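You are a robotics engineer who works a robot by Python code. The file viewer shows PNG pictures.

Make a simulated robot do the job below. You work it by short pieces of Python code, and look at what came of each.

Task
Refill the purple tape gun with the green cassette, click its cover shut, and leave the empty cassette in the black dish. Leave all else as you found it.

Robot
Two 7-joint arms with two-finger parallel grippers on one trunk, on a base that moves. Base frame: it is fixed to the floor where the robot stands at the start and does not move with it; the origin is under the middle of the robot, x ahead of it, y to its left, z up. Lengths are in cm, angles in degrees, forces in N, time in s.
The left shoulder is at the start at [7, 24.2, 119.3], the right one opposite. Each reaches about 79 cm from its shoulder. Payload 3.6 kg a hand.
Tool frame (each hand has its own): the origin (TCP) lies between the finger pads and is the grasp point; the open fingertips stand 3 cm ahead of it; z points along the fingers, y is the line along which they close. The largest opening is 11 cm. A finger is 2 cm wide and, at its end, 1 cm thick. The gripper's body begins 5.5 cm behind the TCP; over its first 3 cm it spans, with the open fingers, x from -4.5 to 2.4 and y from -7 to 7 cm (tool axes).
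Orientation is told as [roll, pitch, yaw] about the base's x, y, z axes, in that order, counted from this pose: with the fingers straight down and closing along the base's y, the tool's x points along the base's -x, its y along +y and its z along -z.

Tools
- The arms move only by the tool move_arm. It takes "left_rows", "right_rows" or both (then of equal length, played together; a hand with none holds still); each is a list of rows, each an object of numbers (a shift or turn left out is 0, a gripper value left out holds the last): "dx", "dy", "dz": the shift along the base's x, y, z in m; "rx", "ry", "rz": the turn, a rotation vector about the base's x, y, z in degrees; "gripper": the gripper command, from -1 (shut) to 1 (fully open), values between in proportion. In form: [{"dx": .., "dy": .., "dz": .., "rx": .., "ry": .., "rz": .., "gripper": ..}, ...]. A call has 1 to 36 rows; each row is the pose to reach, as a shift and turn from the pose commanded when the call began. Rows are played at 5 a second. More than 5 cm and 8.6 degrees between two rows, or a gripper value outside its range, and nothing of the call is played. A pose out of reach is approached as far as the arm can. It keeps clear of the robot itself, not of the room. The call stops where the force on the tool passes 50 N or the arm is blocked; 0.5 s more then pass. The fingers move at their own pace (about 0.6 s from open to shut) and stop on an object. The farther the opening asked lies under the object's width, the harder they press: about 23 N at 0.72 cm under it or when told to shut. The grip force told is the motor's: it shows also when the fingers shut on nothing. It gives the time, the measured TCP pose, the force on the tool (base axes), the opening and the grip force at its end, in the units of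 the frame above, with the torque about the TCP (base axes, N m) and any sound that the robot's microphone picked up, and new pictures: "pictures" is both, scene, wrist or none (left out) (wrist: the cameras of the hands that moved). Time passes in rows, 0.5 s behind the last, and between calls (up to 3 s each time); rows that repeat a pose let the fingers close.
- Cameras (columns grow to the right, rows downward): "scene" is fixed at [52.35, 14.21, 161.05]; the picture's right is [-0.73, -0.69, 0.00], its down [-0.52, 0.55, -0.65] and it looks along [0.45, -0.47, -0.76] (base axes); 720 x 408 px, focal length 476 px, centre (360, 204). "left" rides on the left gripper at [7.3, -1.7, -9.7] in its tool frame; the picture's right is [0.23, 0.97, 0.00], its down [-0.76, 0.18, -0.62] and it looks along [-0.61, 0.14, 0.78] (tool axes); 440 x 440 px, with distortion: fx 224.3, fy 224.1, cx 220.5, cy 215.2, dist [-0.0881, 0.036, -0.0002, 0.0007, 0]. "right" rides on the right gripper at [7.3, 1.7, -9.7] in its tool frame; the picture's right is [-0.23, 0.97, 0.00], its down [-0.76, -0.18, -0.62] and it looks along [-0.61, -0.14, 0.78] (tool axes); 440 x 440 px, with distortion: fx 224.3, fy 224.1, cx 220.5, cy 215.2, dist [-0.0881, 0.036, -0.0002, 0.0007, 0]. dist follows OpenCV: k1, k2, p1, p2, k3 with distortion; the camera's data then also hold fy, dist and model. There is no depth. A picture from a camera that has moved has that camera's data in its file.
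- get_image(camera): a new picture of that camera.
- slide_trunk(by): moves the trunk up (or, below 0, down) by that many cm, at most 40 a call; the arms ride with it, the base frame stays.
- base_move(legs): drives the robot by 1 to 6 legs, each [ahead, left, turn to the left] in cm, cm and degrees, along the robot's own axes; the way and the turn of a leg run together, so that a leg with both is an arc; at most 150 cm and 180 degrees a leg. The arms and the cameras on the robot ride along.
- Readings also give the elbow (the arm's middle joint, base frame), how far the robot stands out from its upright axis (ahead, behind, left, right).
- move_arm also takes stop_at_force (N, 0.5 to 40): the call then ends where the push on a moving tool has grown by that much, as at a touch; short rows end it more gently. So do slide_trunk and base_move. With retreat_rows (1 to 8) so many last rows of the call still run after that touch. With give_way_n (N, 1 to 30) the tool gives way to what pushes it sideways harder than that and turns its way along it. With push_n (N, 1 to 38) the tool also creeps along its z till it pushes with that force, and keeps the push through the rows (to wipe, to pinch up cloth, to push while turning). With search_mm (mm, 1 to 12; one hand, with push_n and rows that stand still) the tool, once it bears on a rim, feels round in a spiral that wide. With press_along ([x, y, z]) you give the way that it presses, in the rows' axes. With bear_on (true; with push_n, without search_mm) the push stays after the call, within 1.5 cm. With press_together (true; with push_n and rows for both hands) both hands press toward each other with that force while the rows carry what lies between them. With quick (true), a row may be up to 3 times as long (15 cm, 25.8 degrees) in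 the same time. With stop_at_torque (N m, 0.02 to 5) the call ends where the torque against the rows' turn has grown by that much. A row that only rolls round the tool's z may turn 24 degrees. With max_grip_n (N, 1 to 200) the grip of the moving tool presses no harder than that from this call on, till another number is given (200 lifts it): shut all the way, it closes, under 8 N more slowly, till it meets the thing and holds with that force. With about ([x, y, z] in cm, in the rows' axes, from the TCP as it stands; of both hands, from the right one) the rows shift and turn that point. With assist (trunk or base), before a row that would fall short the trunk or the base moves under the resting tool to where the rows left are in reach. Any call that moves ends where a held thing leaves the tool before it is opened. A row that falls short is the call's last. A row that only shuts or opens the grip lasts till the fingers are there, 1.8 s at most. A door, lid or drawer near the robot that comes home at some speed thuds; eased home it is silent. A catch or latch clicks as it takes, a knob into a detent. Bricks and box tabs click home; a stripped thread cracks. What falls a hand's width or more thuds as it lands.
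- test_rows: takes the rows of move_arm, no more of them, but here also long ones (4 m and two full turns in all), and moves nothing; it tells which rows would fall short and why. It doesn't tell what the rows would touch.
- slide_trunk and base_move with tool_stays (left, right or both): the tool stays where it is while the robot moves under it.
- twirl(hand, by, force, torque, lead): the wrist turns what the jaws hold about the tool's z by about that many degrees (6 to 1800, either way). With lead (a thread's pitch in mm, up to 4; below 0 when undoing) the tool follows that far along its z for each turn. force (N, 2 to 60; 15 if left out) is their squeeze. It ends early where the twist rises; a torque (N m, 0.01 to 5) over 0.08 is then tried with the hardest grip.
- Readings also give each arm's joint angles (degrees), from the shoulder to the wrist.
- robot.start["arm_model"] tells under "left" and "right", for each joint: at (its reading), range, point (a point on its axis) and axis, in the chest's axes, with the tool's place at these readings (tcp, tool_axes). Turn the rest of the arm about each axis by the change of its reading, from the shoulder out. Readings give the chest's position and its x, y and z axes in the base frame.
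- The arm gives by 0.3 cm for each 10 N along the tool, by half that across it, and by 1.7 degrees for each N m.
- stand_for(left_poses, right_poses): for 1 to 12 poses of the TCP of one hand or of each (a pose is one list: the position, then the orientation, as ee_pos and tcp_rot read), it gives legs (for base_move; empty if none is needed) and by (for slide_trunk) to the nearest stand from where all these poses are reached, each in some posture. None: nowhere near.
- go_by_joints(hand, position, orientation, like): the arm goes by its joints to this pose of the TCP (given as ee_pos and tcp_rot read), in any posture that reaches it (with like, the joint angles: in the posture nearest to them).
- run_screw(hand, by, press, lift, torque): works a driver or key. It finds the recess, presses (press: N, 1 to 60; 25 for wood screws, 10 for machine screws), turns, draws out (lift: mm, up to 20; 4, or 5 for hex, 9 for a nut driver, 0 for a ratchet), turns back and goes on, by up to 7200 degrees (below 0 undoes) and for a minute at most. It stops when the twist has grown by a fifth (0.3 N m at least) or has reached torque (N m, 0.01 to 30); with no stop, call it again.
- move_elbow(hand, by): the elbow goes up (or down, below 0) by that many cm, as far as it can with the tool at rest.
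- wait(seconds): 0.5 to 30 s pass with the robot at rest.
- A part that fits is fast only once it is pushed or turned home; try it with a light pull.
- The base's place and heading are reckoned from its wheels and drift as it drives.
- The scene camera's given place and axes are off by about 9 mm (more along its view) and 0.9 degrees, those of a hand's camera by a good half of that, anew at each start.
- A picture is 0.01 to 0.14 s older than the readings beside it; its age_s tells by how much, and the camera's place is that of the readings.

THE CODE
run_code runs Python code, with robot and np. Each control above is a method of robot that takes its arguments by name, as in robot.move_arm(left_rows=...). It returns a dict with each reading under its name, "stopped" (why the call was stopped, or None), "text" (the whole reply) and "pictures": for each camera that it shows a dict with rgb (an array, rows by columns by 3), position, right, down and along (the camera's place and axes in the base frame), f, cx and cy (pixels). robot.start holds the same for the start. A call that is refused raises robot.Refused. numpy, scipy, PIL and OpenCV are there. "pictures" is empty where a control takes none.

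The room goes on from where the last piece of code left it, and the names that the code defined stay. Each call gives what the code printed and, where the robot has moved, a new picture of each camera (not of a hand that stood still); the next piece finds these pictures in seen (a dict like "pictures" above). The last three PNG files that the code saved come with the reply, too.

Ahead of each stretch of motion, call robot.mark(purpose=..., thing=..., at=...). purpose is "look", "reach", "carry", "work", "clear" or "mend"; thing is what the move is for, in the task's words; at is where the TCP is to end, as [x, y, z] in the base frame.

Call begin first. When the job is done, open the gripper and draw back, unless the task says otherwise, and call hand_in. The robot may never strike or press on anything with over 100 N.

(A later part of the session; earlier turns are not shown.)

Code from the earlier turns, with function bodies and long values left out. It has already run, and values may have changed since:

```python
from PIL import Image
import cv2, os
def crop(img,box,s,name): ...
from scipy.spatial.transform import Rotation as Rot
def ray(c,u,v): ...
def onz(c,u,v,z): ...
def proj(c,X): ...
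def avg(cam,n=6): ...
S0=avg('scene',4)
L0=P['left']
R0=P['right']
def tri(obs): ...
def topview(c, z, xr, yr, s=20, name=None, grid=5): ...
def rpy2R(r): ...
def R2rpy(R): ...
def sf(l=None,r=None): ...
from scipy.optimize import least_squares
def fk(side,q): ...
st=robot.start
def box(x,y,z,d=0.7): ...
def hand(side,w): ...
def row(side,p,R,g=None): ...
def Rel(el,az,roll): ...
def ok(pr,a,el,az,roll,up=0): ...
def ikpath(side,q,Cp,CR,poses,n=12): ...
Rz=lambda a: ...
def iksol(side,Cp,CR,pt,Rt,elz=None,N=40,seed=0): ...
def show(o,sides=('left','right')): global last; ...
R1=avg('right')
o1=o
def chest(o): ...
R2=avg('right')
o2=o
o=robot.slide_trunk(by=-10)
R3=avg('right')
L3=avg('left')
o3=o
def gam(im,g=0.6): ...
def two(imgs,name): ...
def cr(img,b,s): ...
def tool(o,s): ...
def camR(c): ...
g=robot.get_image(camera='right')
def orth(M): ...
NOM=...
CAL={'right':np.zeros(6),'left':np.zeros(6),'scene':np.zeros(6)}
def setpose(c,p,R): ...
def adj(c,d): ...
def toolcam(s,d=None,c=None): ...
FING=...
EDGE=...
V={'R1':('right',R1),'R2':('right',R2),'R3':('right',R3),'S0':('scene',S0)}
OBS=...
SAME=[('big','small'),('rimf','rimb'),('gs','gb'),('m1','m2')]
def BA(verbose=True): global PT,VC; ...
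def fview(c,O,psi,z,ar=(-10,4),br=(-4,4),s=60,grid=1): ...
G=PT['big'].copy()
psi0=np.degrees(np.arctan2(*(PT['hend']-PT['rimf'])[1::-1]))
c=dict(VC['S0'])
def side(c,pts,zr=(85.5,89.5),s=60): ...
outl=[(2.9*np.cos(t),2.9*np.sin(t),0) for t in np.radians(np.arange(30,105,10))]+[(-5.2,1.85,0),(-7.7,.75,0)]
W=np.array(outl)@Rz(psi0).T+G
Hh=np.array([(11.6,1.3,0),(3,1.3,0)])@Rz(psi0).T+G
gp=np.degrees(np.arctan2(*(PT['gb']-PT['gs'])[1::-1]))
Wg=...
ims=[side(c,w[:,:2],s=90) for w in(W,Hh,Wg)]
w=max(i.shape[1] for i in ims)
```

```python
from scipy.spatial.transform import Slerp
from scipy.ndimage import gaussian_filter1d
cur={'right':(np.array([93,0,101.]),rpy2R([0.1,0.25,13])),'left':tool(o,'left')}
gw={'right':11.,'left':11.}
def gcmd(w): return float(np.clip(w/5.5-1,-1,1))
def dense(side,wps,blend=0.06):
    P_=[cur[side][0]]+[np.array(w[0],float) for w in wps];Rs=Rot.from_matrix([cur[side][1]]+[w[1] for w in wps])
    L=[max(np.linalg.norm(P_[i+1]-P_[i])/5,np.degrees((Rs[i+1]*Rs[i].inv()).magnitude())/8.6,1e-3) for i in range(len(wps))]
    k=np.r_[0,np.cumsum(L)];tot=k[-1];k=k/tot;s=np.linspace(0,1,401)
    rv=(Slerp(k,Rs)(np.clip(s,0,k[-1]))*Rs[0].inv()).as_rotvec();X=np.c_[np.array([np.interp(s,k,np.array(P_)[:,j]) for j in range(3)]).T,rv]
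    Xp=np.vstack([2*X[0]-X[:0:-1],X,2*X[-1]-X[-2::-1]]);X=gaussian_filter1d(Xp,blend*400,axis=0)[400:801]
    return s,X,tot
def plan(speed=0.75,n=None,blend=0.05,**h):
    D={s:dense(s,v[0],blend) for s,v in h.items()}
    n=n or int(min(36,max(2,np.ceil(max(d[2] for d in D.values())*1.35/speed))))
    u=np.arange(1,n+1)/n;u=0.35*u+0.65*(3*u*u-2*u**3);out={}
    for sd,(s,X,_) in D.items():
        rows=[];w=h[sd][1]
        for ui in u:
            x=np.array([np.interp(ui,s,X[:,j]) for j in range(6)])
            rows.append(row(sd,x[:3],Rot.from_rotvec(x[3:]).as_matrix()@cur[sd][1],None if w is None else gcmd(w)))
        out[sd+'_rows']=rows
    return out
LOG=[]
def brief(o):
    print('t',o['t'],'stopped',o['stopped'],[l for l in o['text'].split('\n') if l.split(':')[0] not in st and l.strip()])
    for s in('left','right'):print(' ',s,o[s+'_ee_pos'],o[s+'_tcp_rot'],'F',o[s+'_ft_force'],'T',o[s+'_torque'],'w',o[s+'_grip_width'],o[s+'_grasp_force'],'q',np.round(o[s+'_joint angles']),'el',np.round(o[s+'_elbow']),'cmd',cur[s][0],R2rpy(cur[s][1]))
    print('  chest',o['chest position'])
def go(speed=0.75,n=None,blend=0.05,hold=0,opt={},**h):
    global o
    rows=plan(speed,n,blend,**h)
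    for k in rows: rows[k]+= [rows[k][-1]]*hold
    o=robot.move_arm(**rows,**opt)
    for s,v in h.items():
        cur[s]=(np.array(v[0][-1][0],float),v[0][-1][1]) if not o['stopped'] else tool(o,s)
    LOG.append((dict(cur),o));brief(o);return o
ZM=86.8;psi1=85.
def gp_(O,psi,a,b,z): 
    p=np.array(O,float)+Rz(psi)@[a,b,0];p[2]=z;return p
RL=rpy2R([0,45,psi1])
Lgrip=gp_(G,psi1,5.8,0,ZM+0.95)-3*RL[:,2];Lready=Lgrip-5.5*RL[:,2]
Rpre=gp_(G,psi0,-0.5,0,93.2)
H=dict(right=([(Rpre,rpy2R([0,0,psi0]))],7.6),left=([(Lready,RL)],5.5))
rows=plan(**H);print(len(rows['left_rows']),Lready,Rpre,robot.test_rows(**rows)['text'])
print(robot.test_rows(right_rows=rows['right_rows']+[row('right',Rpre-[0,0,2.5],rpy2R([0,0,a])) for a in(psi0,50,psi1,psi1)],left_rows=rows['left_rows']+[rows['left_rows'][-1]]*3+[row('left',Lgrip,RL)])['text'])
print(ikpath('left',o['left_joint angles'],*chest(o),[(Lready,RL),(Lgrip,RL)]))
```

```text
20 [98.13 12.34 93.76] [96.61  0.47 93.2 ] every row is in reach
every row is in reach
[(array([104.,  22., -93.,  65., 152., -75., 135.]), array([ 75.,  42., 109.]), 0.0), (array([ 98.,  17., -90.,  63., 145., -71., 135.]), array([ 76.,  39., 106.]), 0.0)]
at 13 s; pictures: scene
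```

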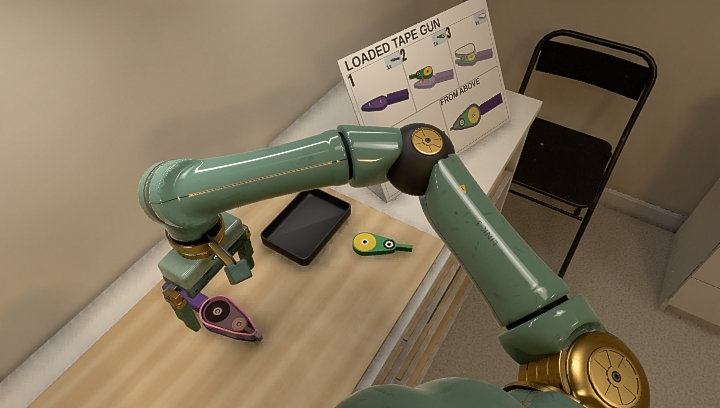

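```python
robot.mark(purpose='reach',thing='cover of the purple tape gun',at=list(map(float,Rpre)))
go(**H)
R4=avg('right');L4=avg('left');o4=o
Image.fromarray(cr(R4['rgb'],(90,20,350,300),4)).save('a.png')
Image.fromarray(cr(L4['rgb'],(80,0,360,240),4)).save('b.png')
two([fview(adj(R4,CAL['right']),G,psi0,88.85),fview(adj(L4,CAL['left']),G,psi0,88.85)],'c.png')
```

```text
t 17.6 stopped None ["left joints allow a turn about the tool's z of: [340.0, -40.0]", "right joints allow a turn about the tool's z of: [120.0, -280.0]"]
  left [98.3, 12.58, 93.74] [-0.3, 45.1, 85.0] F [0.4, -0.3, -0.1] T [-0.01, 0.0, -0.02] w 5.57 0.0 q [101.  23. -88.  66. 148. -77. 138.] el [ 75.  42. 108.] cmd [98.13 12.34 93.76] [ 0. 45. 85.]
  right [96.78, 0.52, 93.22] [0.1, -0.1, 12.5] F [0.3, -0.3, 0.2] T [-0.02, -0.01, 0.0] w 7.61 0.1 q [ 113.   18.  -98.   75.  132. -105.   79.] el [ 79. -23. 113.] cmd [96.61  0.47 93.2 ] [ 0.    0.   12.24]
  chest [45.37, 6.83, 109.66]
at 18 s; pictures: scene, right, left, a.png, b.png, c.png
```

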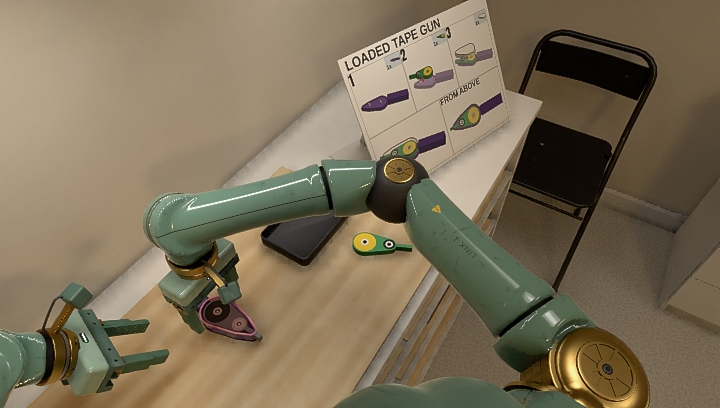

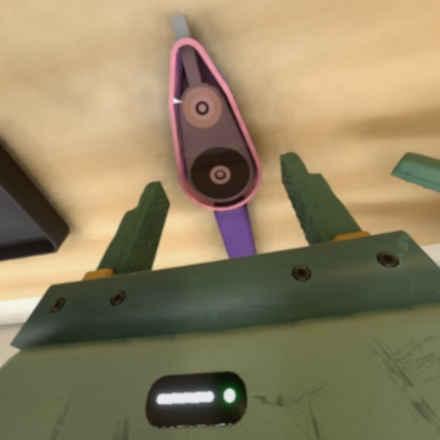

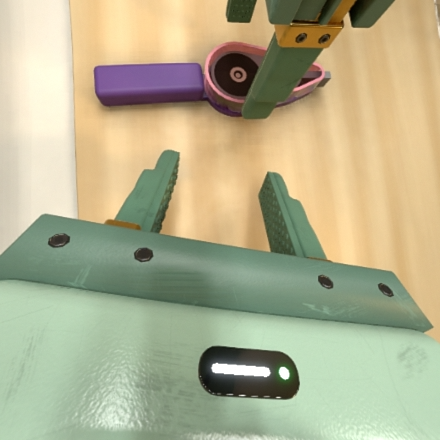

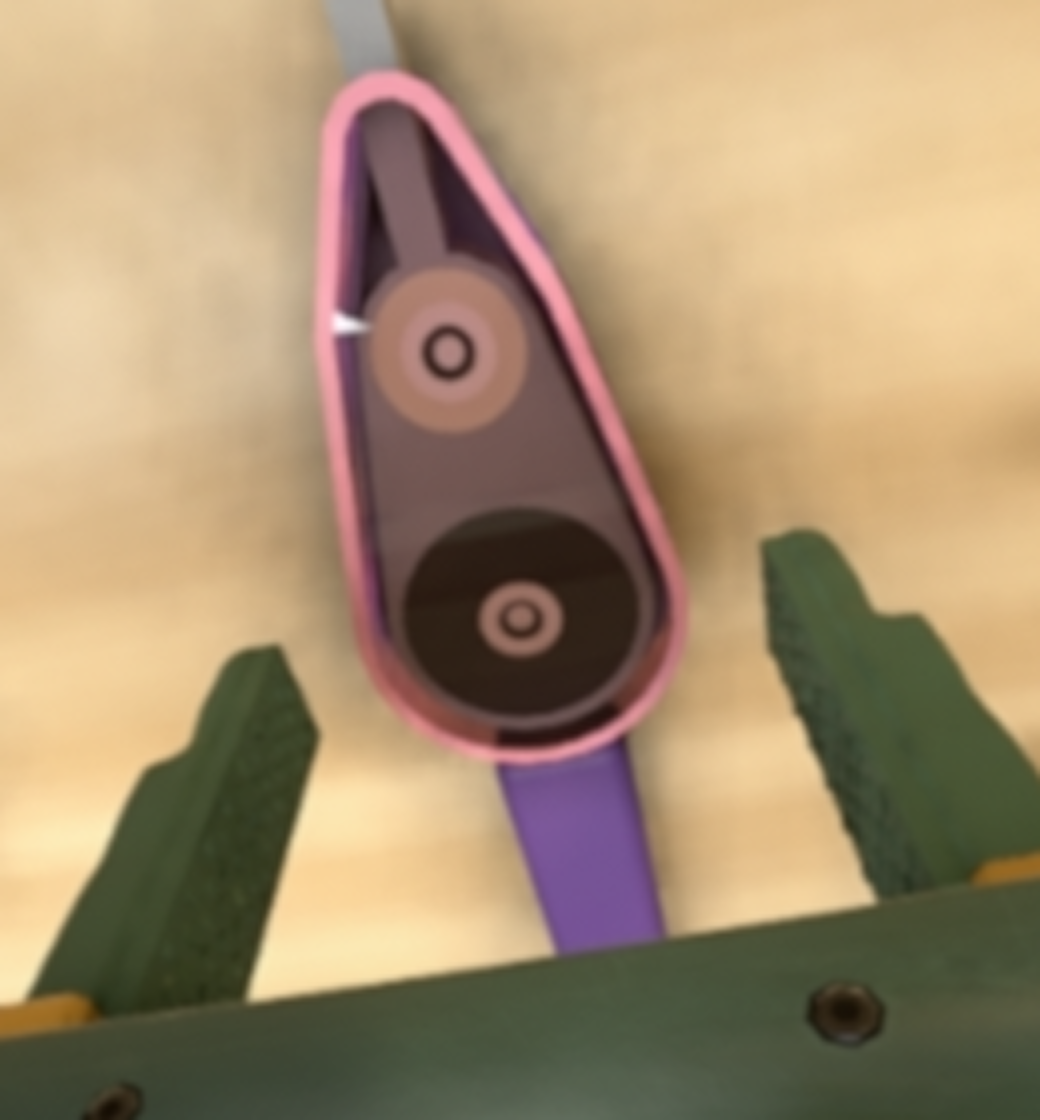

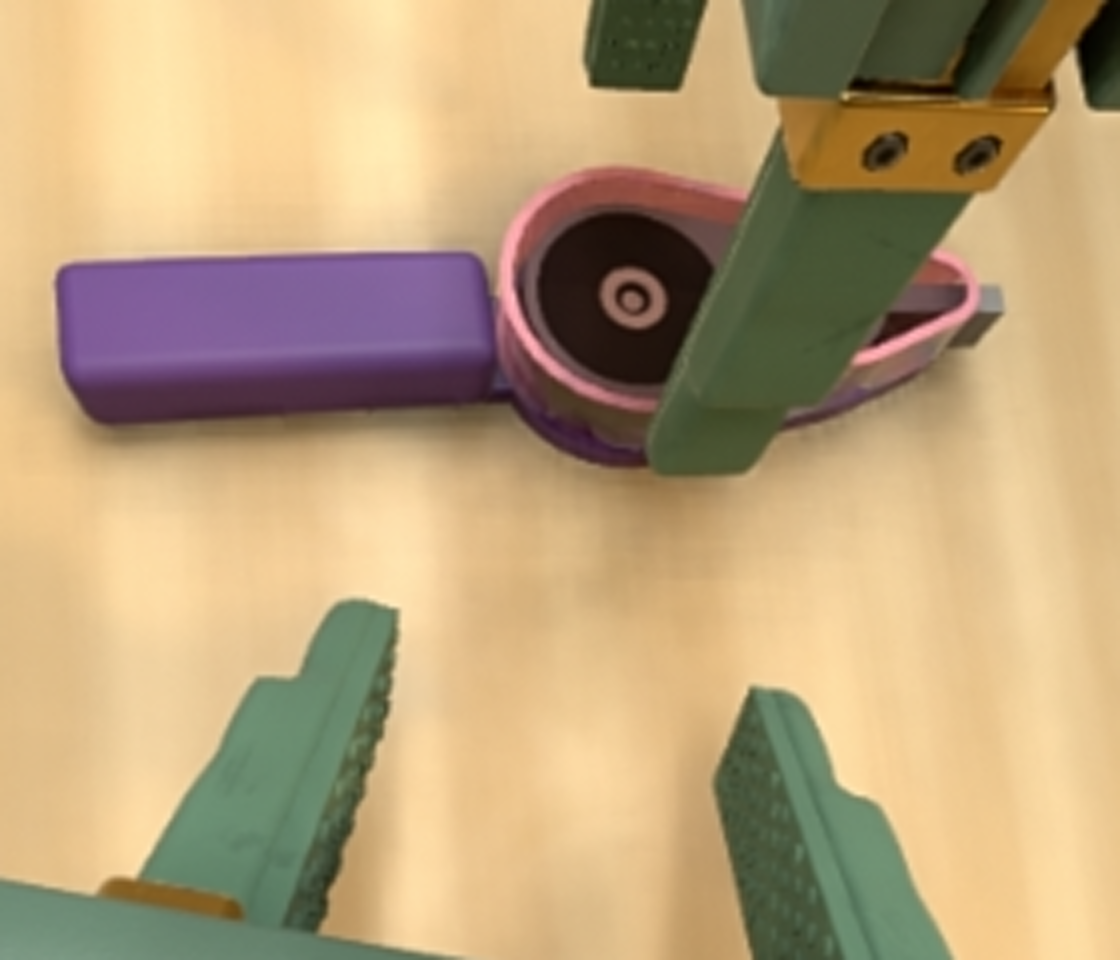

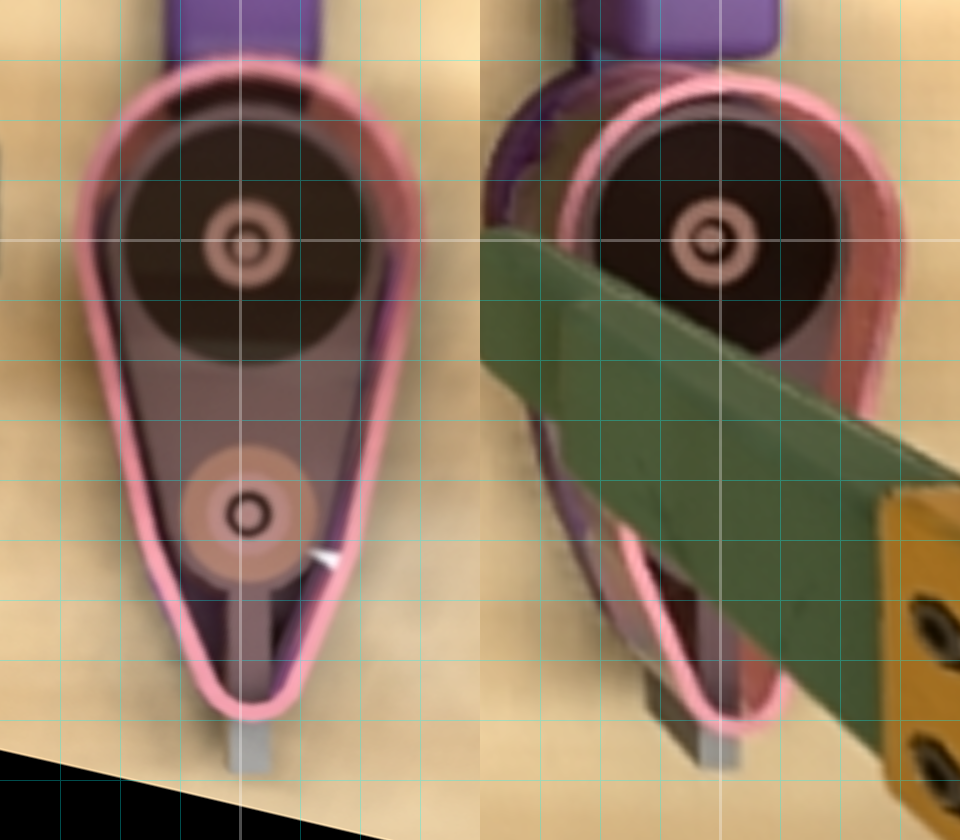

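```python
V['R4']=('right',R4);V['L4']=('left',L4)
for n,d in {'big':{'R4':(220.25,174.75),'L4':(238.25,74.25)},'small':{'R4':(202.25,108)},'rimf':{'R4':(186,41),'L4':(323,71.7)},'rimb':{'R4':(228.3,207.7),'L4':(207.3,68)},'hend':{'L4':(94.5,78)}}.items():OBS[n].update(d)
OBS['f1']={'R4':(159.5,181),'L4':(250.25,22.5)};OBS['f2']={'R4':(170.25,204),'L4':(228.25,21.5)}
FING['right']+=[((1,-3.8),(159.5,181)),((-1,-3.8),(170.25,204)),((1,3.8),(280,155.5))]
FING['left']+=[((1,-2.77),(179.75,152.5)),((1,2.77),(268,171.75)),((-1,2.77),(258.5,195.75))]
BA()
G=PT['big'].copy();psi0=np.degrees(np.arctan2(*(PT['hend']-PT['rimf'])[1::-1]));print(psi0)
zc=PT['rimf'][2]
two([fview(VC[v],G,psi0,zc) for v in('R4','L4','R3')],'a.png')
c=dict(VC['L4']);c['rgb']=gam(c['rgb'],.7)
outl=[(2.88*np.cos(t),2.88*np.sin(t),0) for t in np.radians(np.arange(10,105,10))]+[(-5.2,1.75,0),(-7.6,.7,0)]
W=np.array(outl)@Rz(psi0).T+G;Hh=np.array([(12,1.3,0),(2,1.3,0)])@Rz(psi0).T+G;Nn=np.array([(-7,.35,0),(-10,.35,0)])@Rz(psi0).T+G
ims=[side(c,w[:,:2],s=90) for w in(W,Hh,Nn)];w=max(i.shape[1] for i in ims)
Image.fromarray(np.vstack([np.pad(i,((0,4),(0,w-i.shape[1]),(0,0))) for i in ims])).save('b.png')
Image.fromarray(cr(c['rgb'],(190,30,340,130),9)).save('c.png')
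```

```text
cost 50.401252353288655 82 {'right': array([-0.02,  0.09,  0.28, -0.16, -0.11,  0.26]), 'left': array([-0.03,  0.57,  0.16,  0.17, -0.09, -0.18]), 'scene': array([-0.28,  0.62,  1.63,  1.47,  0.62,  0.23])} [0.94 2.93] [0.05 0.07 0.08 0.16 0.17 0.1  0.06 0.09 0.08 0.25 0.22 0.11]
big [97.06  0.49 88.68] [0.06 0.06 0.12]
small [92.6  -0.51 88.68] [0.06 0.06 0.13]
hend [108.4    2.99  88.61] [0.12 0.08 0.15]
rimf [89.33 -1.08 89.17] [0.05 0.06 0.12]
rimb [99.69  1.07 89.18] [0.07 0.06 0.12]
gs [ 85.4  -29.77  88.41] [0.16 0.25 0.29]
gb [ 89.1  -27.07  88.41] [0.11 0.24 0.29]
m1 [ 78.53 -38.47  86.65] [0.21 0.61 0.66]
m2 [117.62 -31.09  86.64] [0.62 0.57 0.66]
card [112.66 -41.01  86.15] [0.47 0.62 0.57]
f1 [96.65 -3.43 90.06] [0.07 0.07 0.13]
f2 [98.49 -3.01 90.09] [0.07 0.07 0.13]
12.074242739671995
at 18 s; pictures: a.png, b.png, c.png
```

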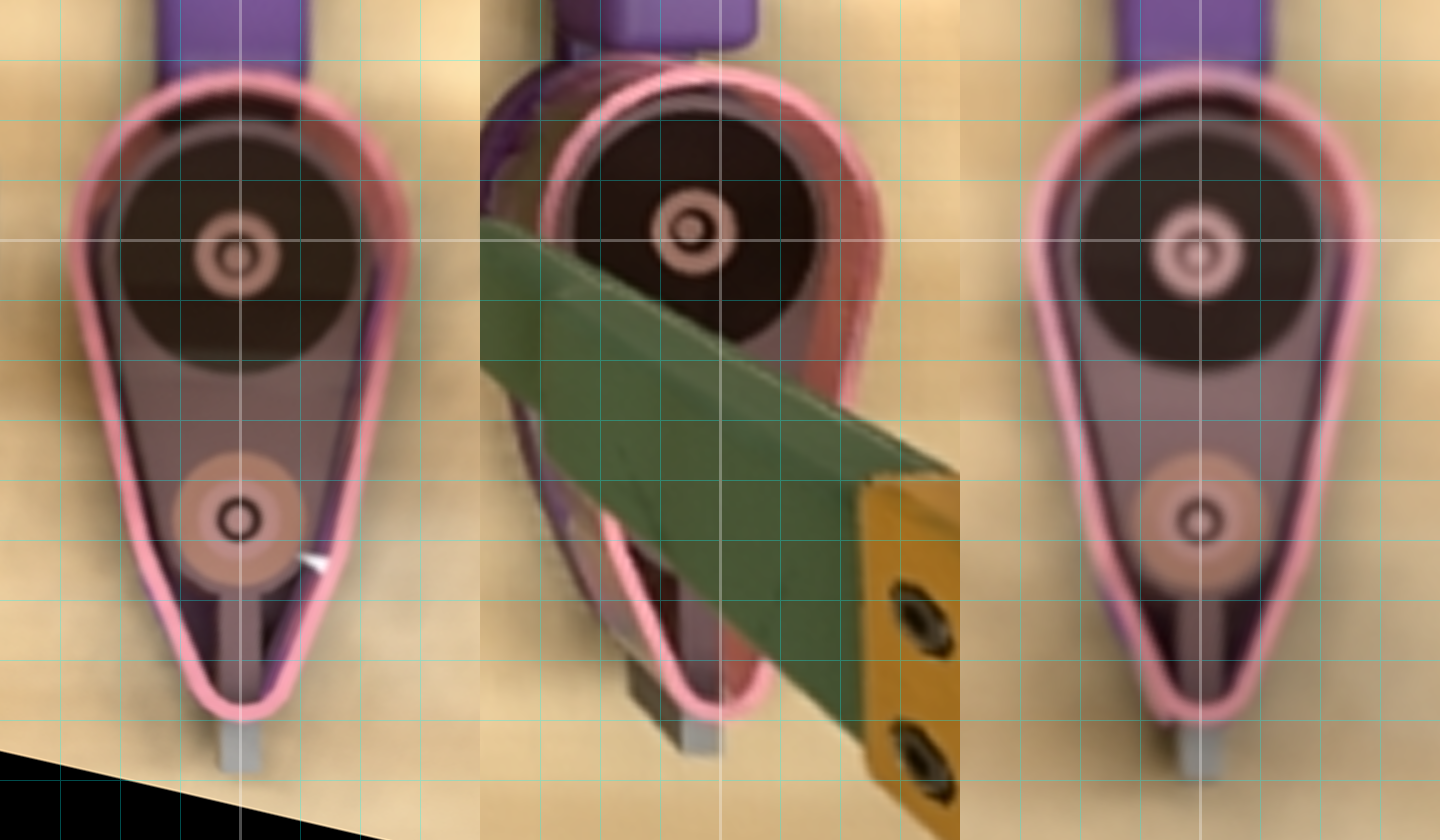

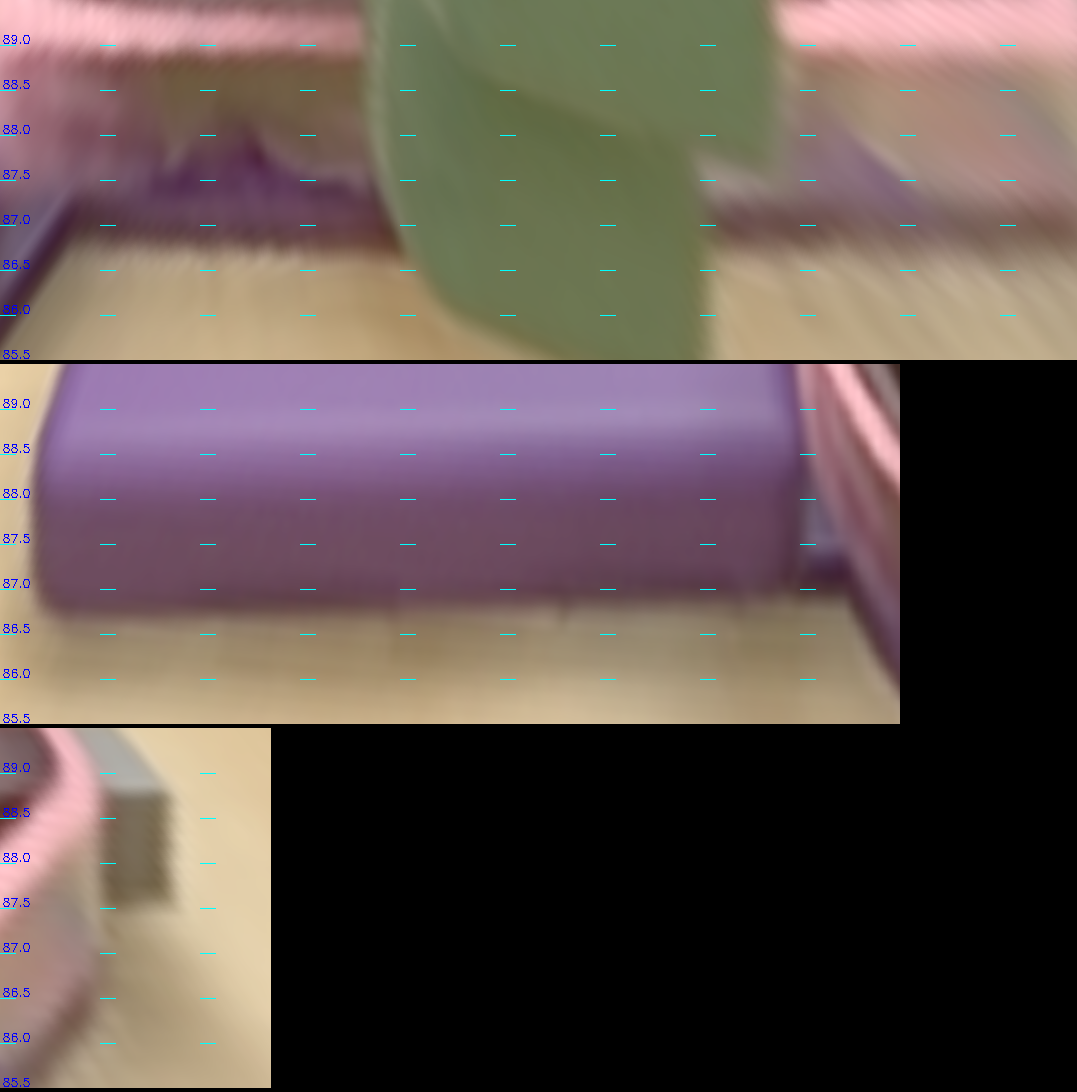

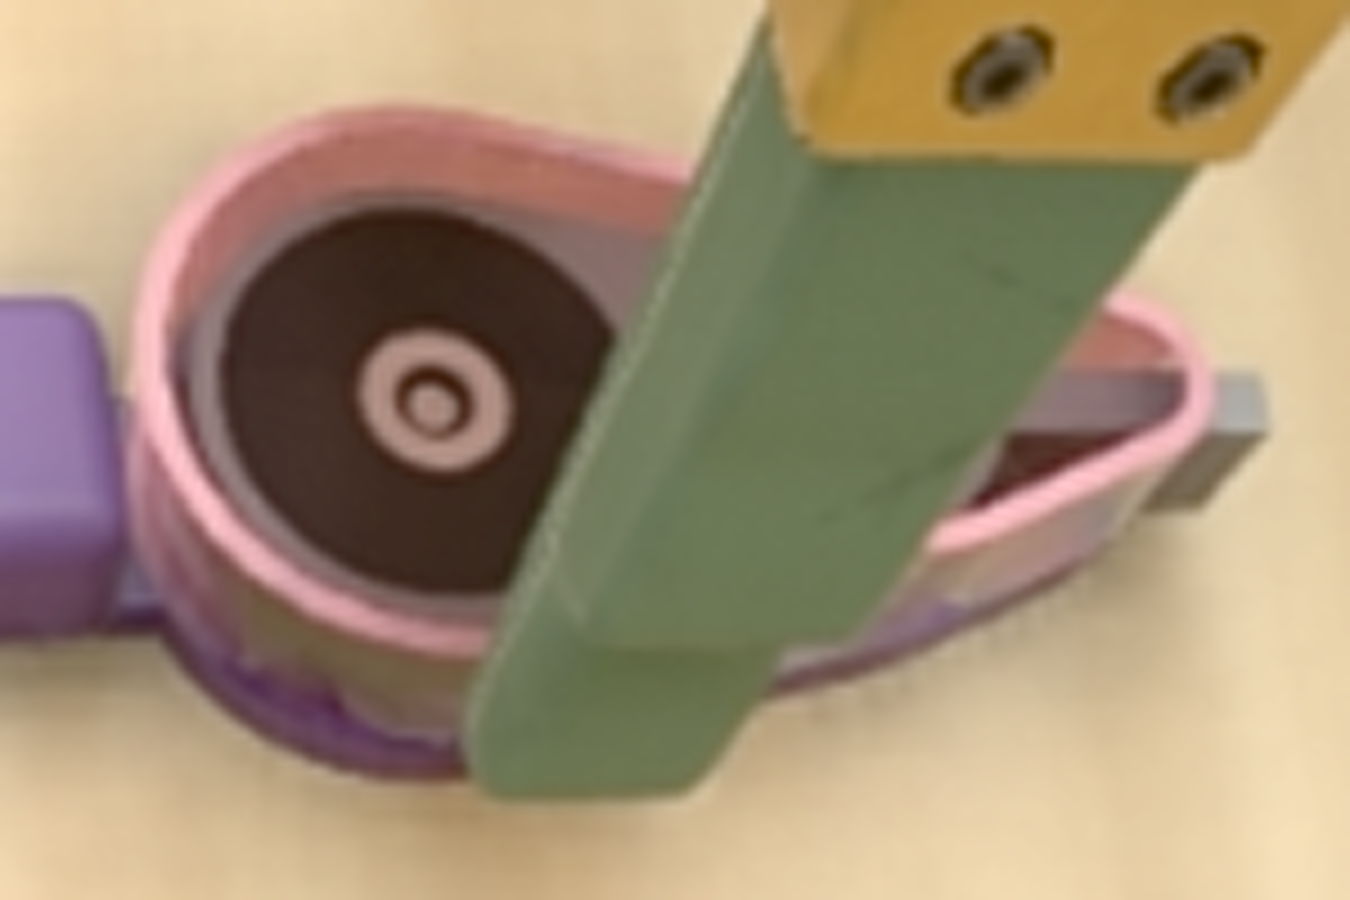

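```python
cur['right']=(cur['right'][0]+[0.14,0.03,0],rpy2R([0.05,-0.05,12.4]))
cur['left']=(cur['left'][0]+[0.1,0.14,0],rpy2R([-0.2,45.05,85]))
def go(speed=0.75,n=None,blend=0.05,hold=0,opt={},then={},**h):
    global o
    rows=plan(speed,n,blend,**h)
    for k in rows:
        r=dict(rows[k][-1]);rows[k]+=[r]*hold
        if then:
            r=dict(r)
            if k[:-5] in then:r['gripper']=gcmd(then[k[:-5]])
            rows[k]+=[r]
    o=robot.move_arm(**rows,**opt)
    for s,v in h.items():
        cur[s]=(np.array(v[0][-1][0],float),v[0][-1][1]) if not o['stopped'] else tool(o,s)
    LOG.append((dict(cur),o));brief(o);return o
def mark(p,t,at): robot.mark(purpose=p,thing=t,at=[round(float(x),2) for x in at])
Cg0=gp_(G,psi0,-0.5,0,91.1);RC0=rpy2R([0,0,12.3])
mark('reach','cover of the purple tape gun',Cg0)
go(n=4,hold=1,right=([(Cg0,RC0)],None),then={'right':0})
R5=avg('right');L5=avg('left');o5=o
Image.fromarray(cr(R5['rgb'],(90,10,350,290),4)).save('a.png')
Image.fromarray(cr(gam(L5['rgb'],.7),(190,30,340,130),8)).save('c.png')
```

```text
t 20.3 stopped None ['left_mean force: [-0.17, -0.12, -0.04]', 'right_mean force: [0.04, 0.04, 0.08]', "right joints allow a turn about the tool's z of: [120.0, -280.0]"]
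  left [98.32, 12.59, 93.73] [-0.3, 45.1, 85.0] F [0.2, 0.4, -0.1] T [0.02, 0.04, -0.01] w 5.57 0.0 q [101.  23. -88.  66. 148. -77. 138.] el [ 75.  42. 108.] cmd [98.23 12.48 93.76] [-0.2  45.05 85.  ]
  right [96.41, 0.38, 91.17] [-0.1, -0.2, 12.1] F [-0.2, -0.6, -0.4] T [0.04, 0.0, -0.01] w 5.72 22.4 q [ 111.   19.  -99.   76.  130. -103.   80.] el [ 79. -23. 112.] cmd [96.57  0.38 91.1 ] [ 0.   0.  12.3]
  chest [45.38, 6.83, 109.66]
at 20 s; pictures: scene, right, a.png, c.png
```

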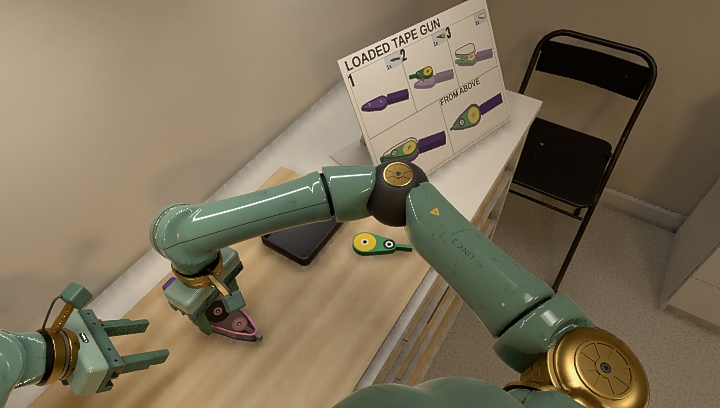

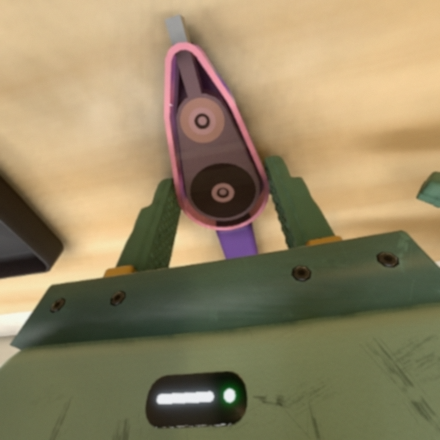

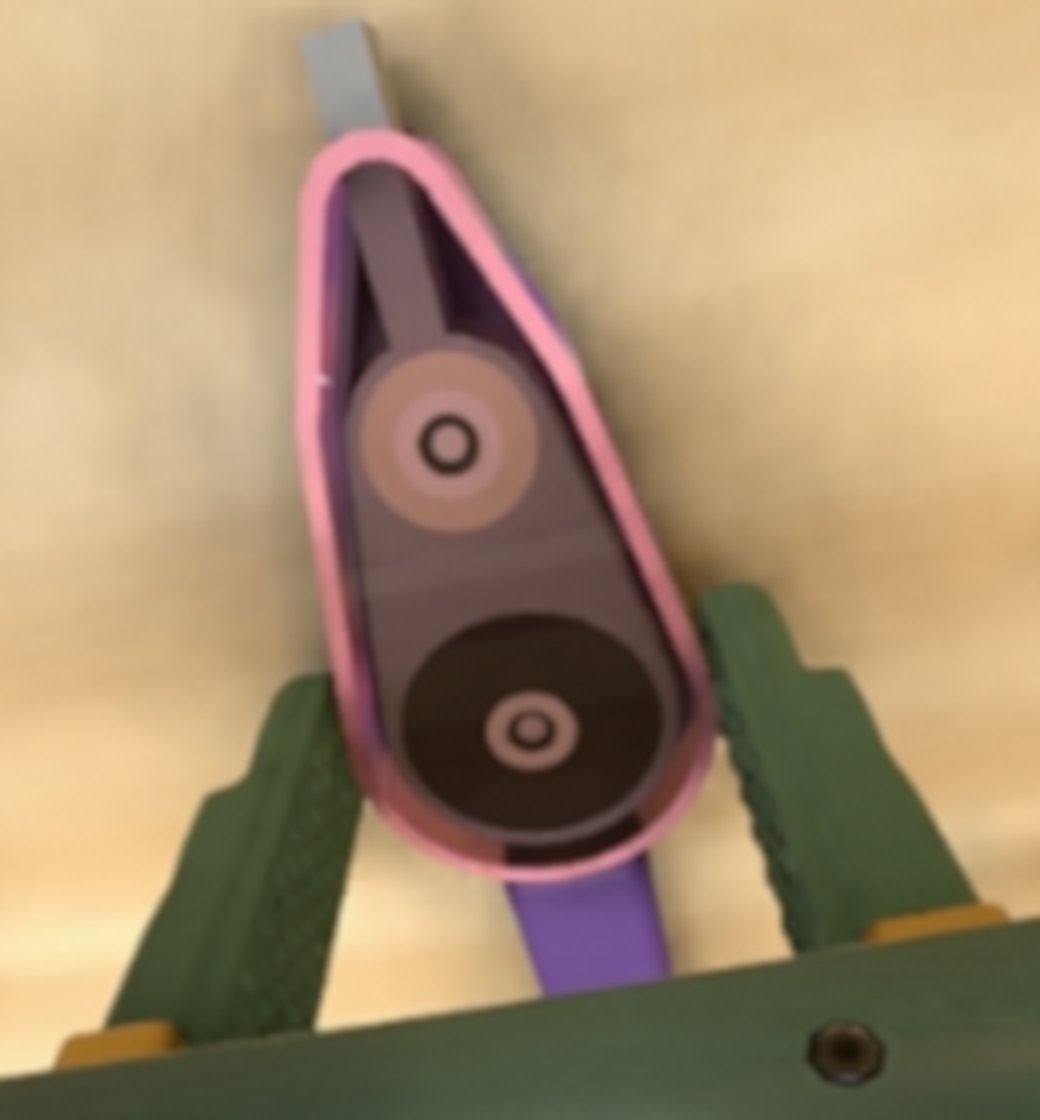

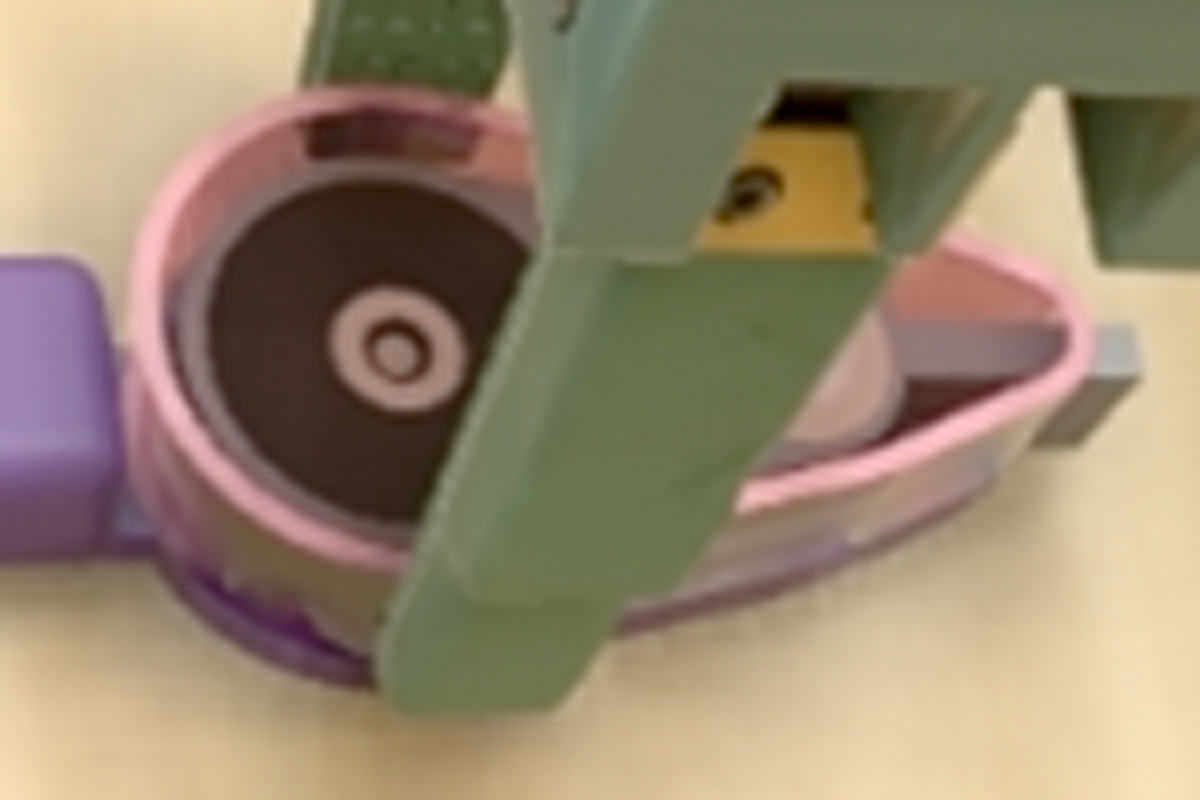

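```python
G0=G.copy();psiS=psi0
def swing(p0,p1,z,lift=0.25):
    return [(gp_(G,p0+(p1-p0)*s,-0.5,0,z+(lift if s<1 else 0)),rpy2R([0,0,p0+(p1-p0)*s])) for s in(0.1,0.3,0.5,0.7,0.9,1)]
wp=swing(12.3,psi1,91.1)
mark('carry','purple tape gun (handle toward the other hand)',wp[-1][0])
go(speed=0.8,right=(wp,None))
R6=avg('right');L6=avg('left');o6=o
two([cr(R5['rgb'],(150,10,290,270),4),cr(R6['rgb'],(150,10,290,270),4)],'a.png')
cl=dict(VC['L4']);cl['rgb']=L6['rgb']
two([fview(cl,G,psi1,88.65,ar=(-4,13),s=55),fview(adj(R6,CAL['right']),G,psi1,88.65,ar=(-4,13),s=55)],'b.png')
```

```text
t 23.7 stopped None ["right joints allow a turn about the tool's z of: [190.0, -210.0]"]
  left [98.32, 12.58, 93.73] [-0.3, 45.1, 85.0] F [0.1, -0.7, -0.4] T [-0.01, 0.02, -0.01] w 5.57 0.2 q [101.  23. -88.  66. 148. -77. 138.] el [ 75.  42. 108.] cmd [98.23 12.48 93.76] [-0.2  45.05 85.  ]
  right [96.81, -0.08, 91.03] [0.1, -0.1, 84.8] F [-0.1, -0.9, -1.2] T [-0.03, 0.01, -0.02] w 5.72 22.9 q [ 102.   20.  -85.   75.  125. -115.   12.] el [ 80. -23. 108.] cmd [97.02 -0.01 91.1 ] [ 0.  0. 85.]
  chest [45.39, 6.82, 109.66]
at 24 s; pictures: scene, right, a.png, b.png
```

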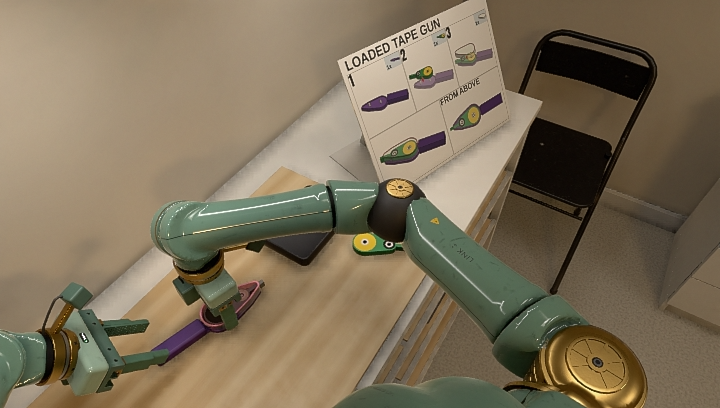

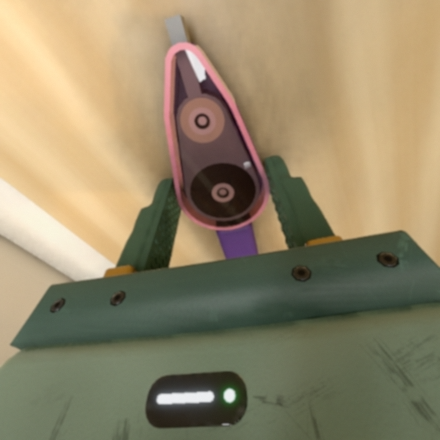

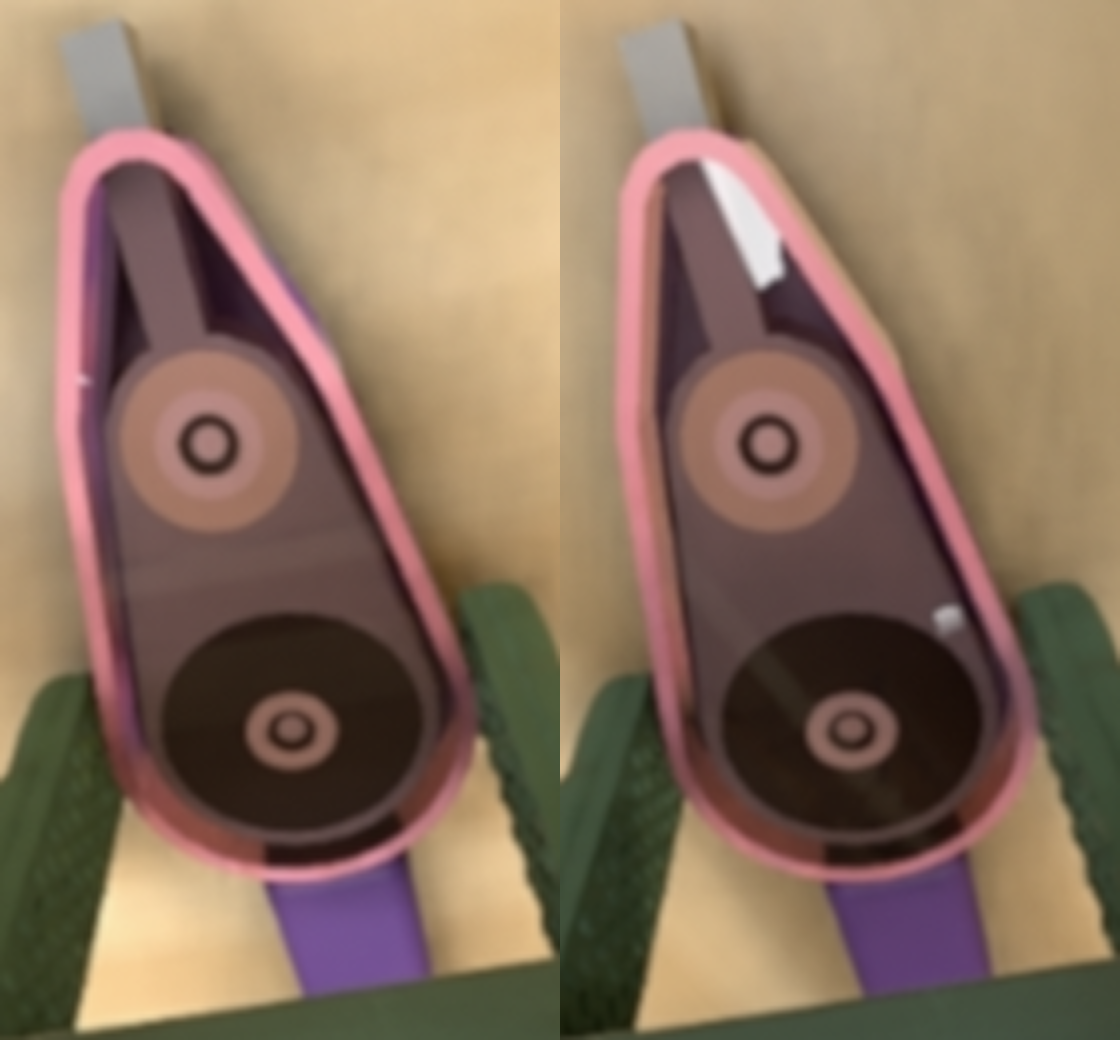

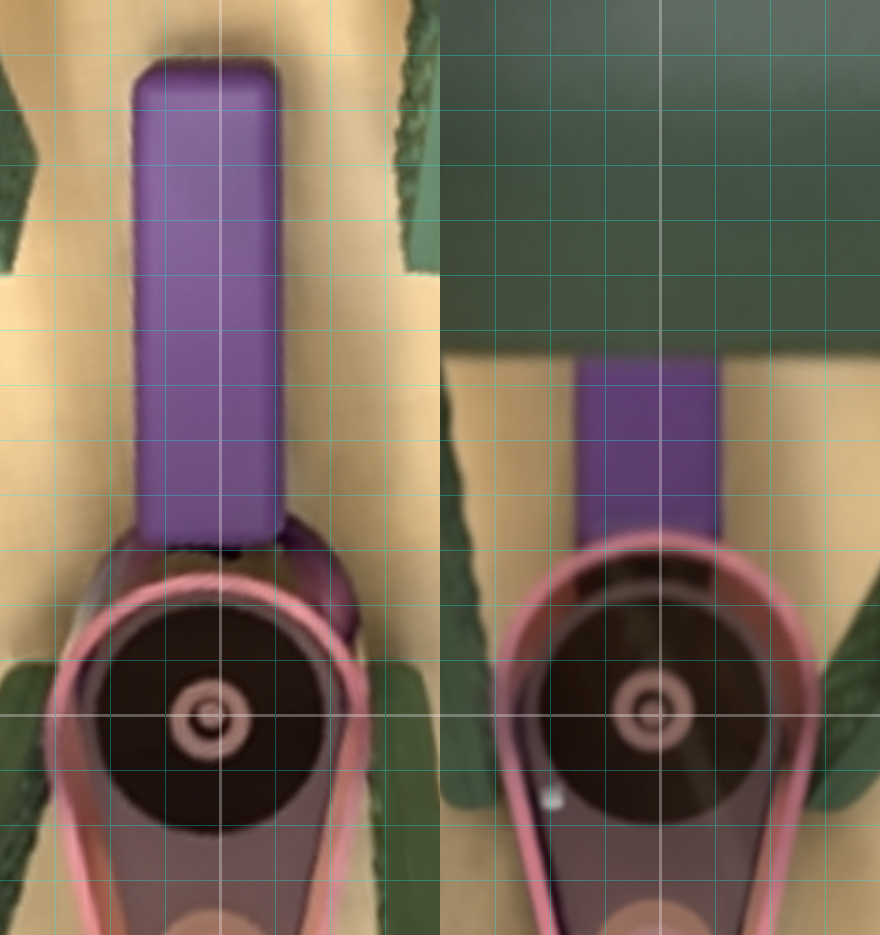

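```python
def toolfromcam(c,s):
    tc=toolcam(s);R=camR(c)@camR(tc).T;return c['position']-R@tc['position'],R
pL,RLm=toolfromcam(VC['L4'],'left');print(pL,R2rpy(RLm))
ZM=86.95
RL=rpy2R([0,45,85.3])
tgt=gp_(G,psi1,5.8,0.2,ZM+1.0)-3*RL[:,2]
cur['left']=(pL,cur['left'][1])
mark('reach','handle of the purple tape gun',tgt)
go(n=6,left=([(tgt,RL)],4.5))
L7=avg('left')
c=adj(L7,CAL['left']);p,R=toolfromcam(c,'left');tip=p+3*R[:,2];print(tip,Rz(psi1).T@(tip-G))
two([fview(c,tip,psi1,88.5,ar=(-10,7),s=55),cr(L7['rgb'],(130,0,330,260),3.6)],'a.png')
```

```text
[98.29 12.6  93.69] [-0.26 45.17 85.18]
t 25.4 stopped None ["left joints allow a turn about the tool's z of: [330.0, -40.0]"]
  left [97.38, 8.26, 89.89] [-0.1, 45.1, 85.3] F [0.4, 0.0, 0.5] T [0.0, -0.02, 0.01] w 4.47 0.2 q [ 97.  18. -89.  66. 143. -71. 137.] el [ 76.  40. 106.] cmd [97.54  8.4  90.07] [-0.  45.  85.3]
  right [96.81, -0.07, 91.05] [0.0, -0.1, 84.7] F [-0.6, 0.1, -1.4] T [-0.05, -0.01, 0.01] w 5.72 23.1 q [ 102.   20.  -85.   75.  125. -115.   12.] el [ 80. -23. 108.] cmd [97.02 -0.01 91.1 ] [ 0.  0. 85.]
  chest [45.38, 6.83, 109.66]
[97.35  6.25 87.8 ] [ 5.76  0.22 -0.88]
at 25 s; pictures: scene, left, a.png
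```

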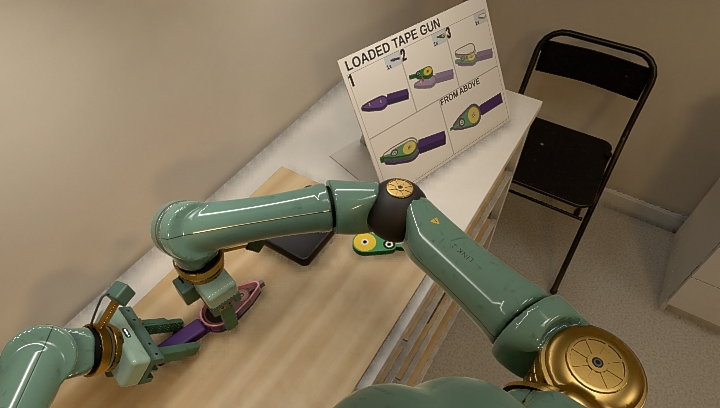

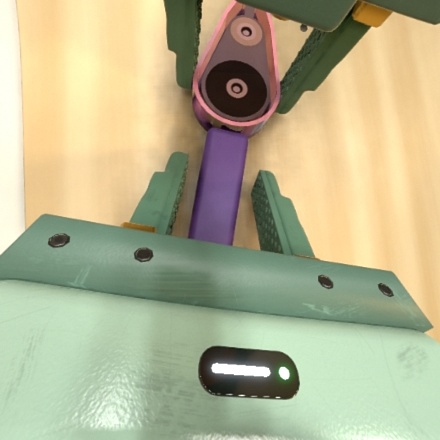

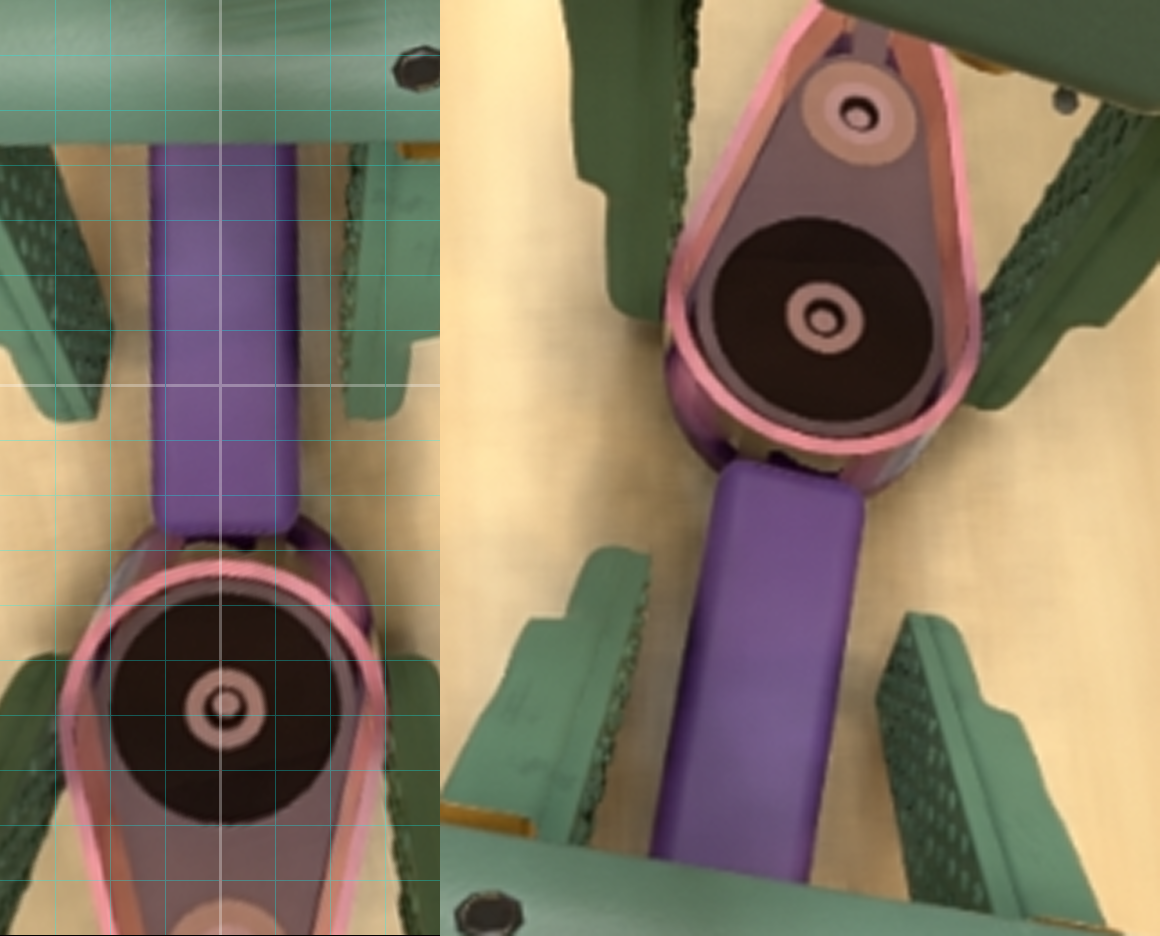

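```python
tgt=cur['left'][0]+Rz(psi1)@[0,-0.06,0]
mark('reach','handle of the purple tape gun',tgt)
go(n=1,left=([(tgt,RL)],None),then={'left':0})
R8=avg('right');L8=avg('left');o8=o
two([cr(R8['rgb'],(150,10,290,270),3.6),cr(L8['rgb'],(130,0,330,260),3.6)],'a.png')
```

```text
t 26.0 stopped None ["left joints allow a turn about the tool's z of: [330.0, -40.0]"]
  left [97.6, 8.26, 90.07] [0.1, 45.1, 85.4] F [-0.5, 0.5, -0.3] T [0.0, 0.03, 0.04] w 2.71 23.4 q [ 97.  18. -89.  65. 143. -71. 137.] el [ 76.  40. 106.] cmd [97.6   8.39 90.07] [-0.  45.  85.3]
  right [96.83, -0.11, 91.04] [0.0, -0.1, 84.5] F [0.3, -1.2, -1.4] T [-0.01, 0.01, -0.03] w 5.72 23.2 q [ 102.   20.  -85.   75.  125. -115.   12.] el [ 79. -23. 108.] cmd [97.02 -0.01 91.1 ] [ 0.  0. 85.]
  chest [45.39, 6.83, 109.66]
at 26 s; pictures: scene, left, a.png
```

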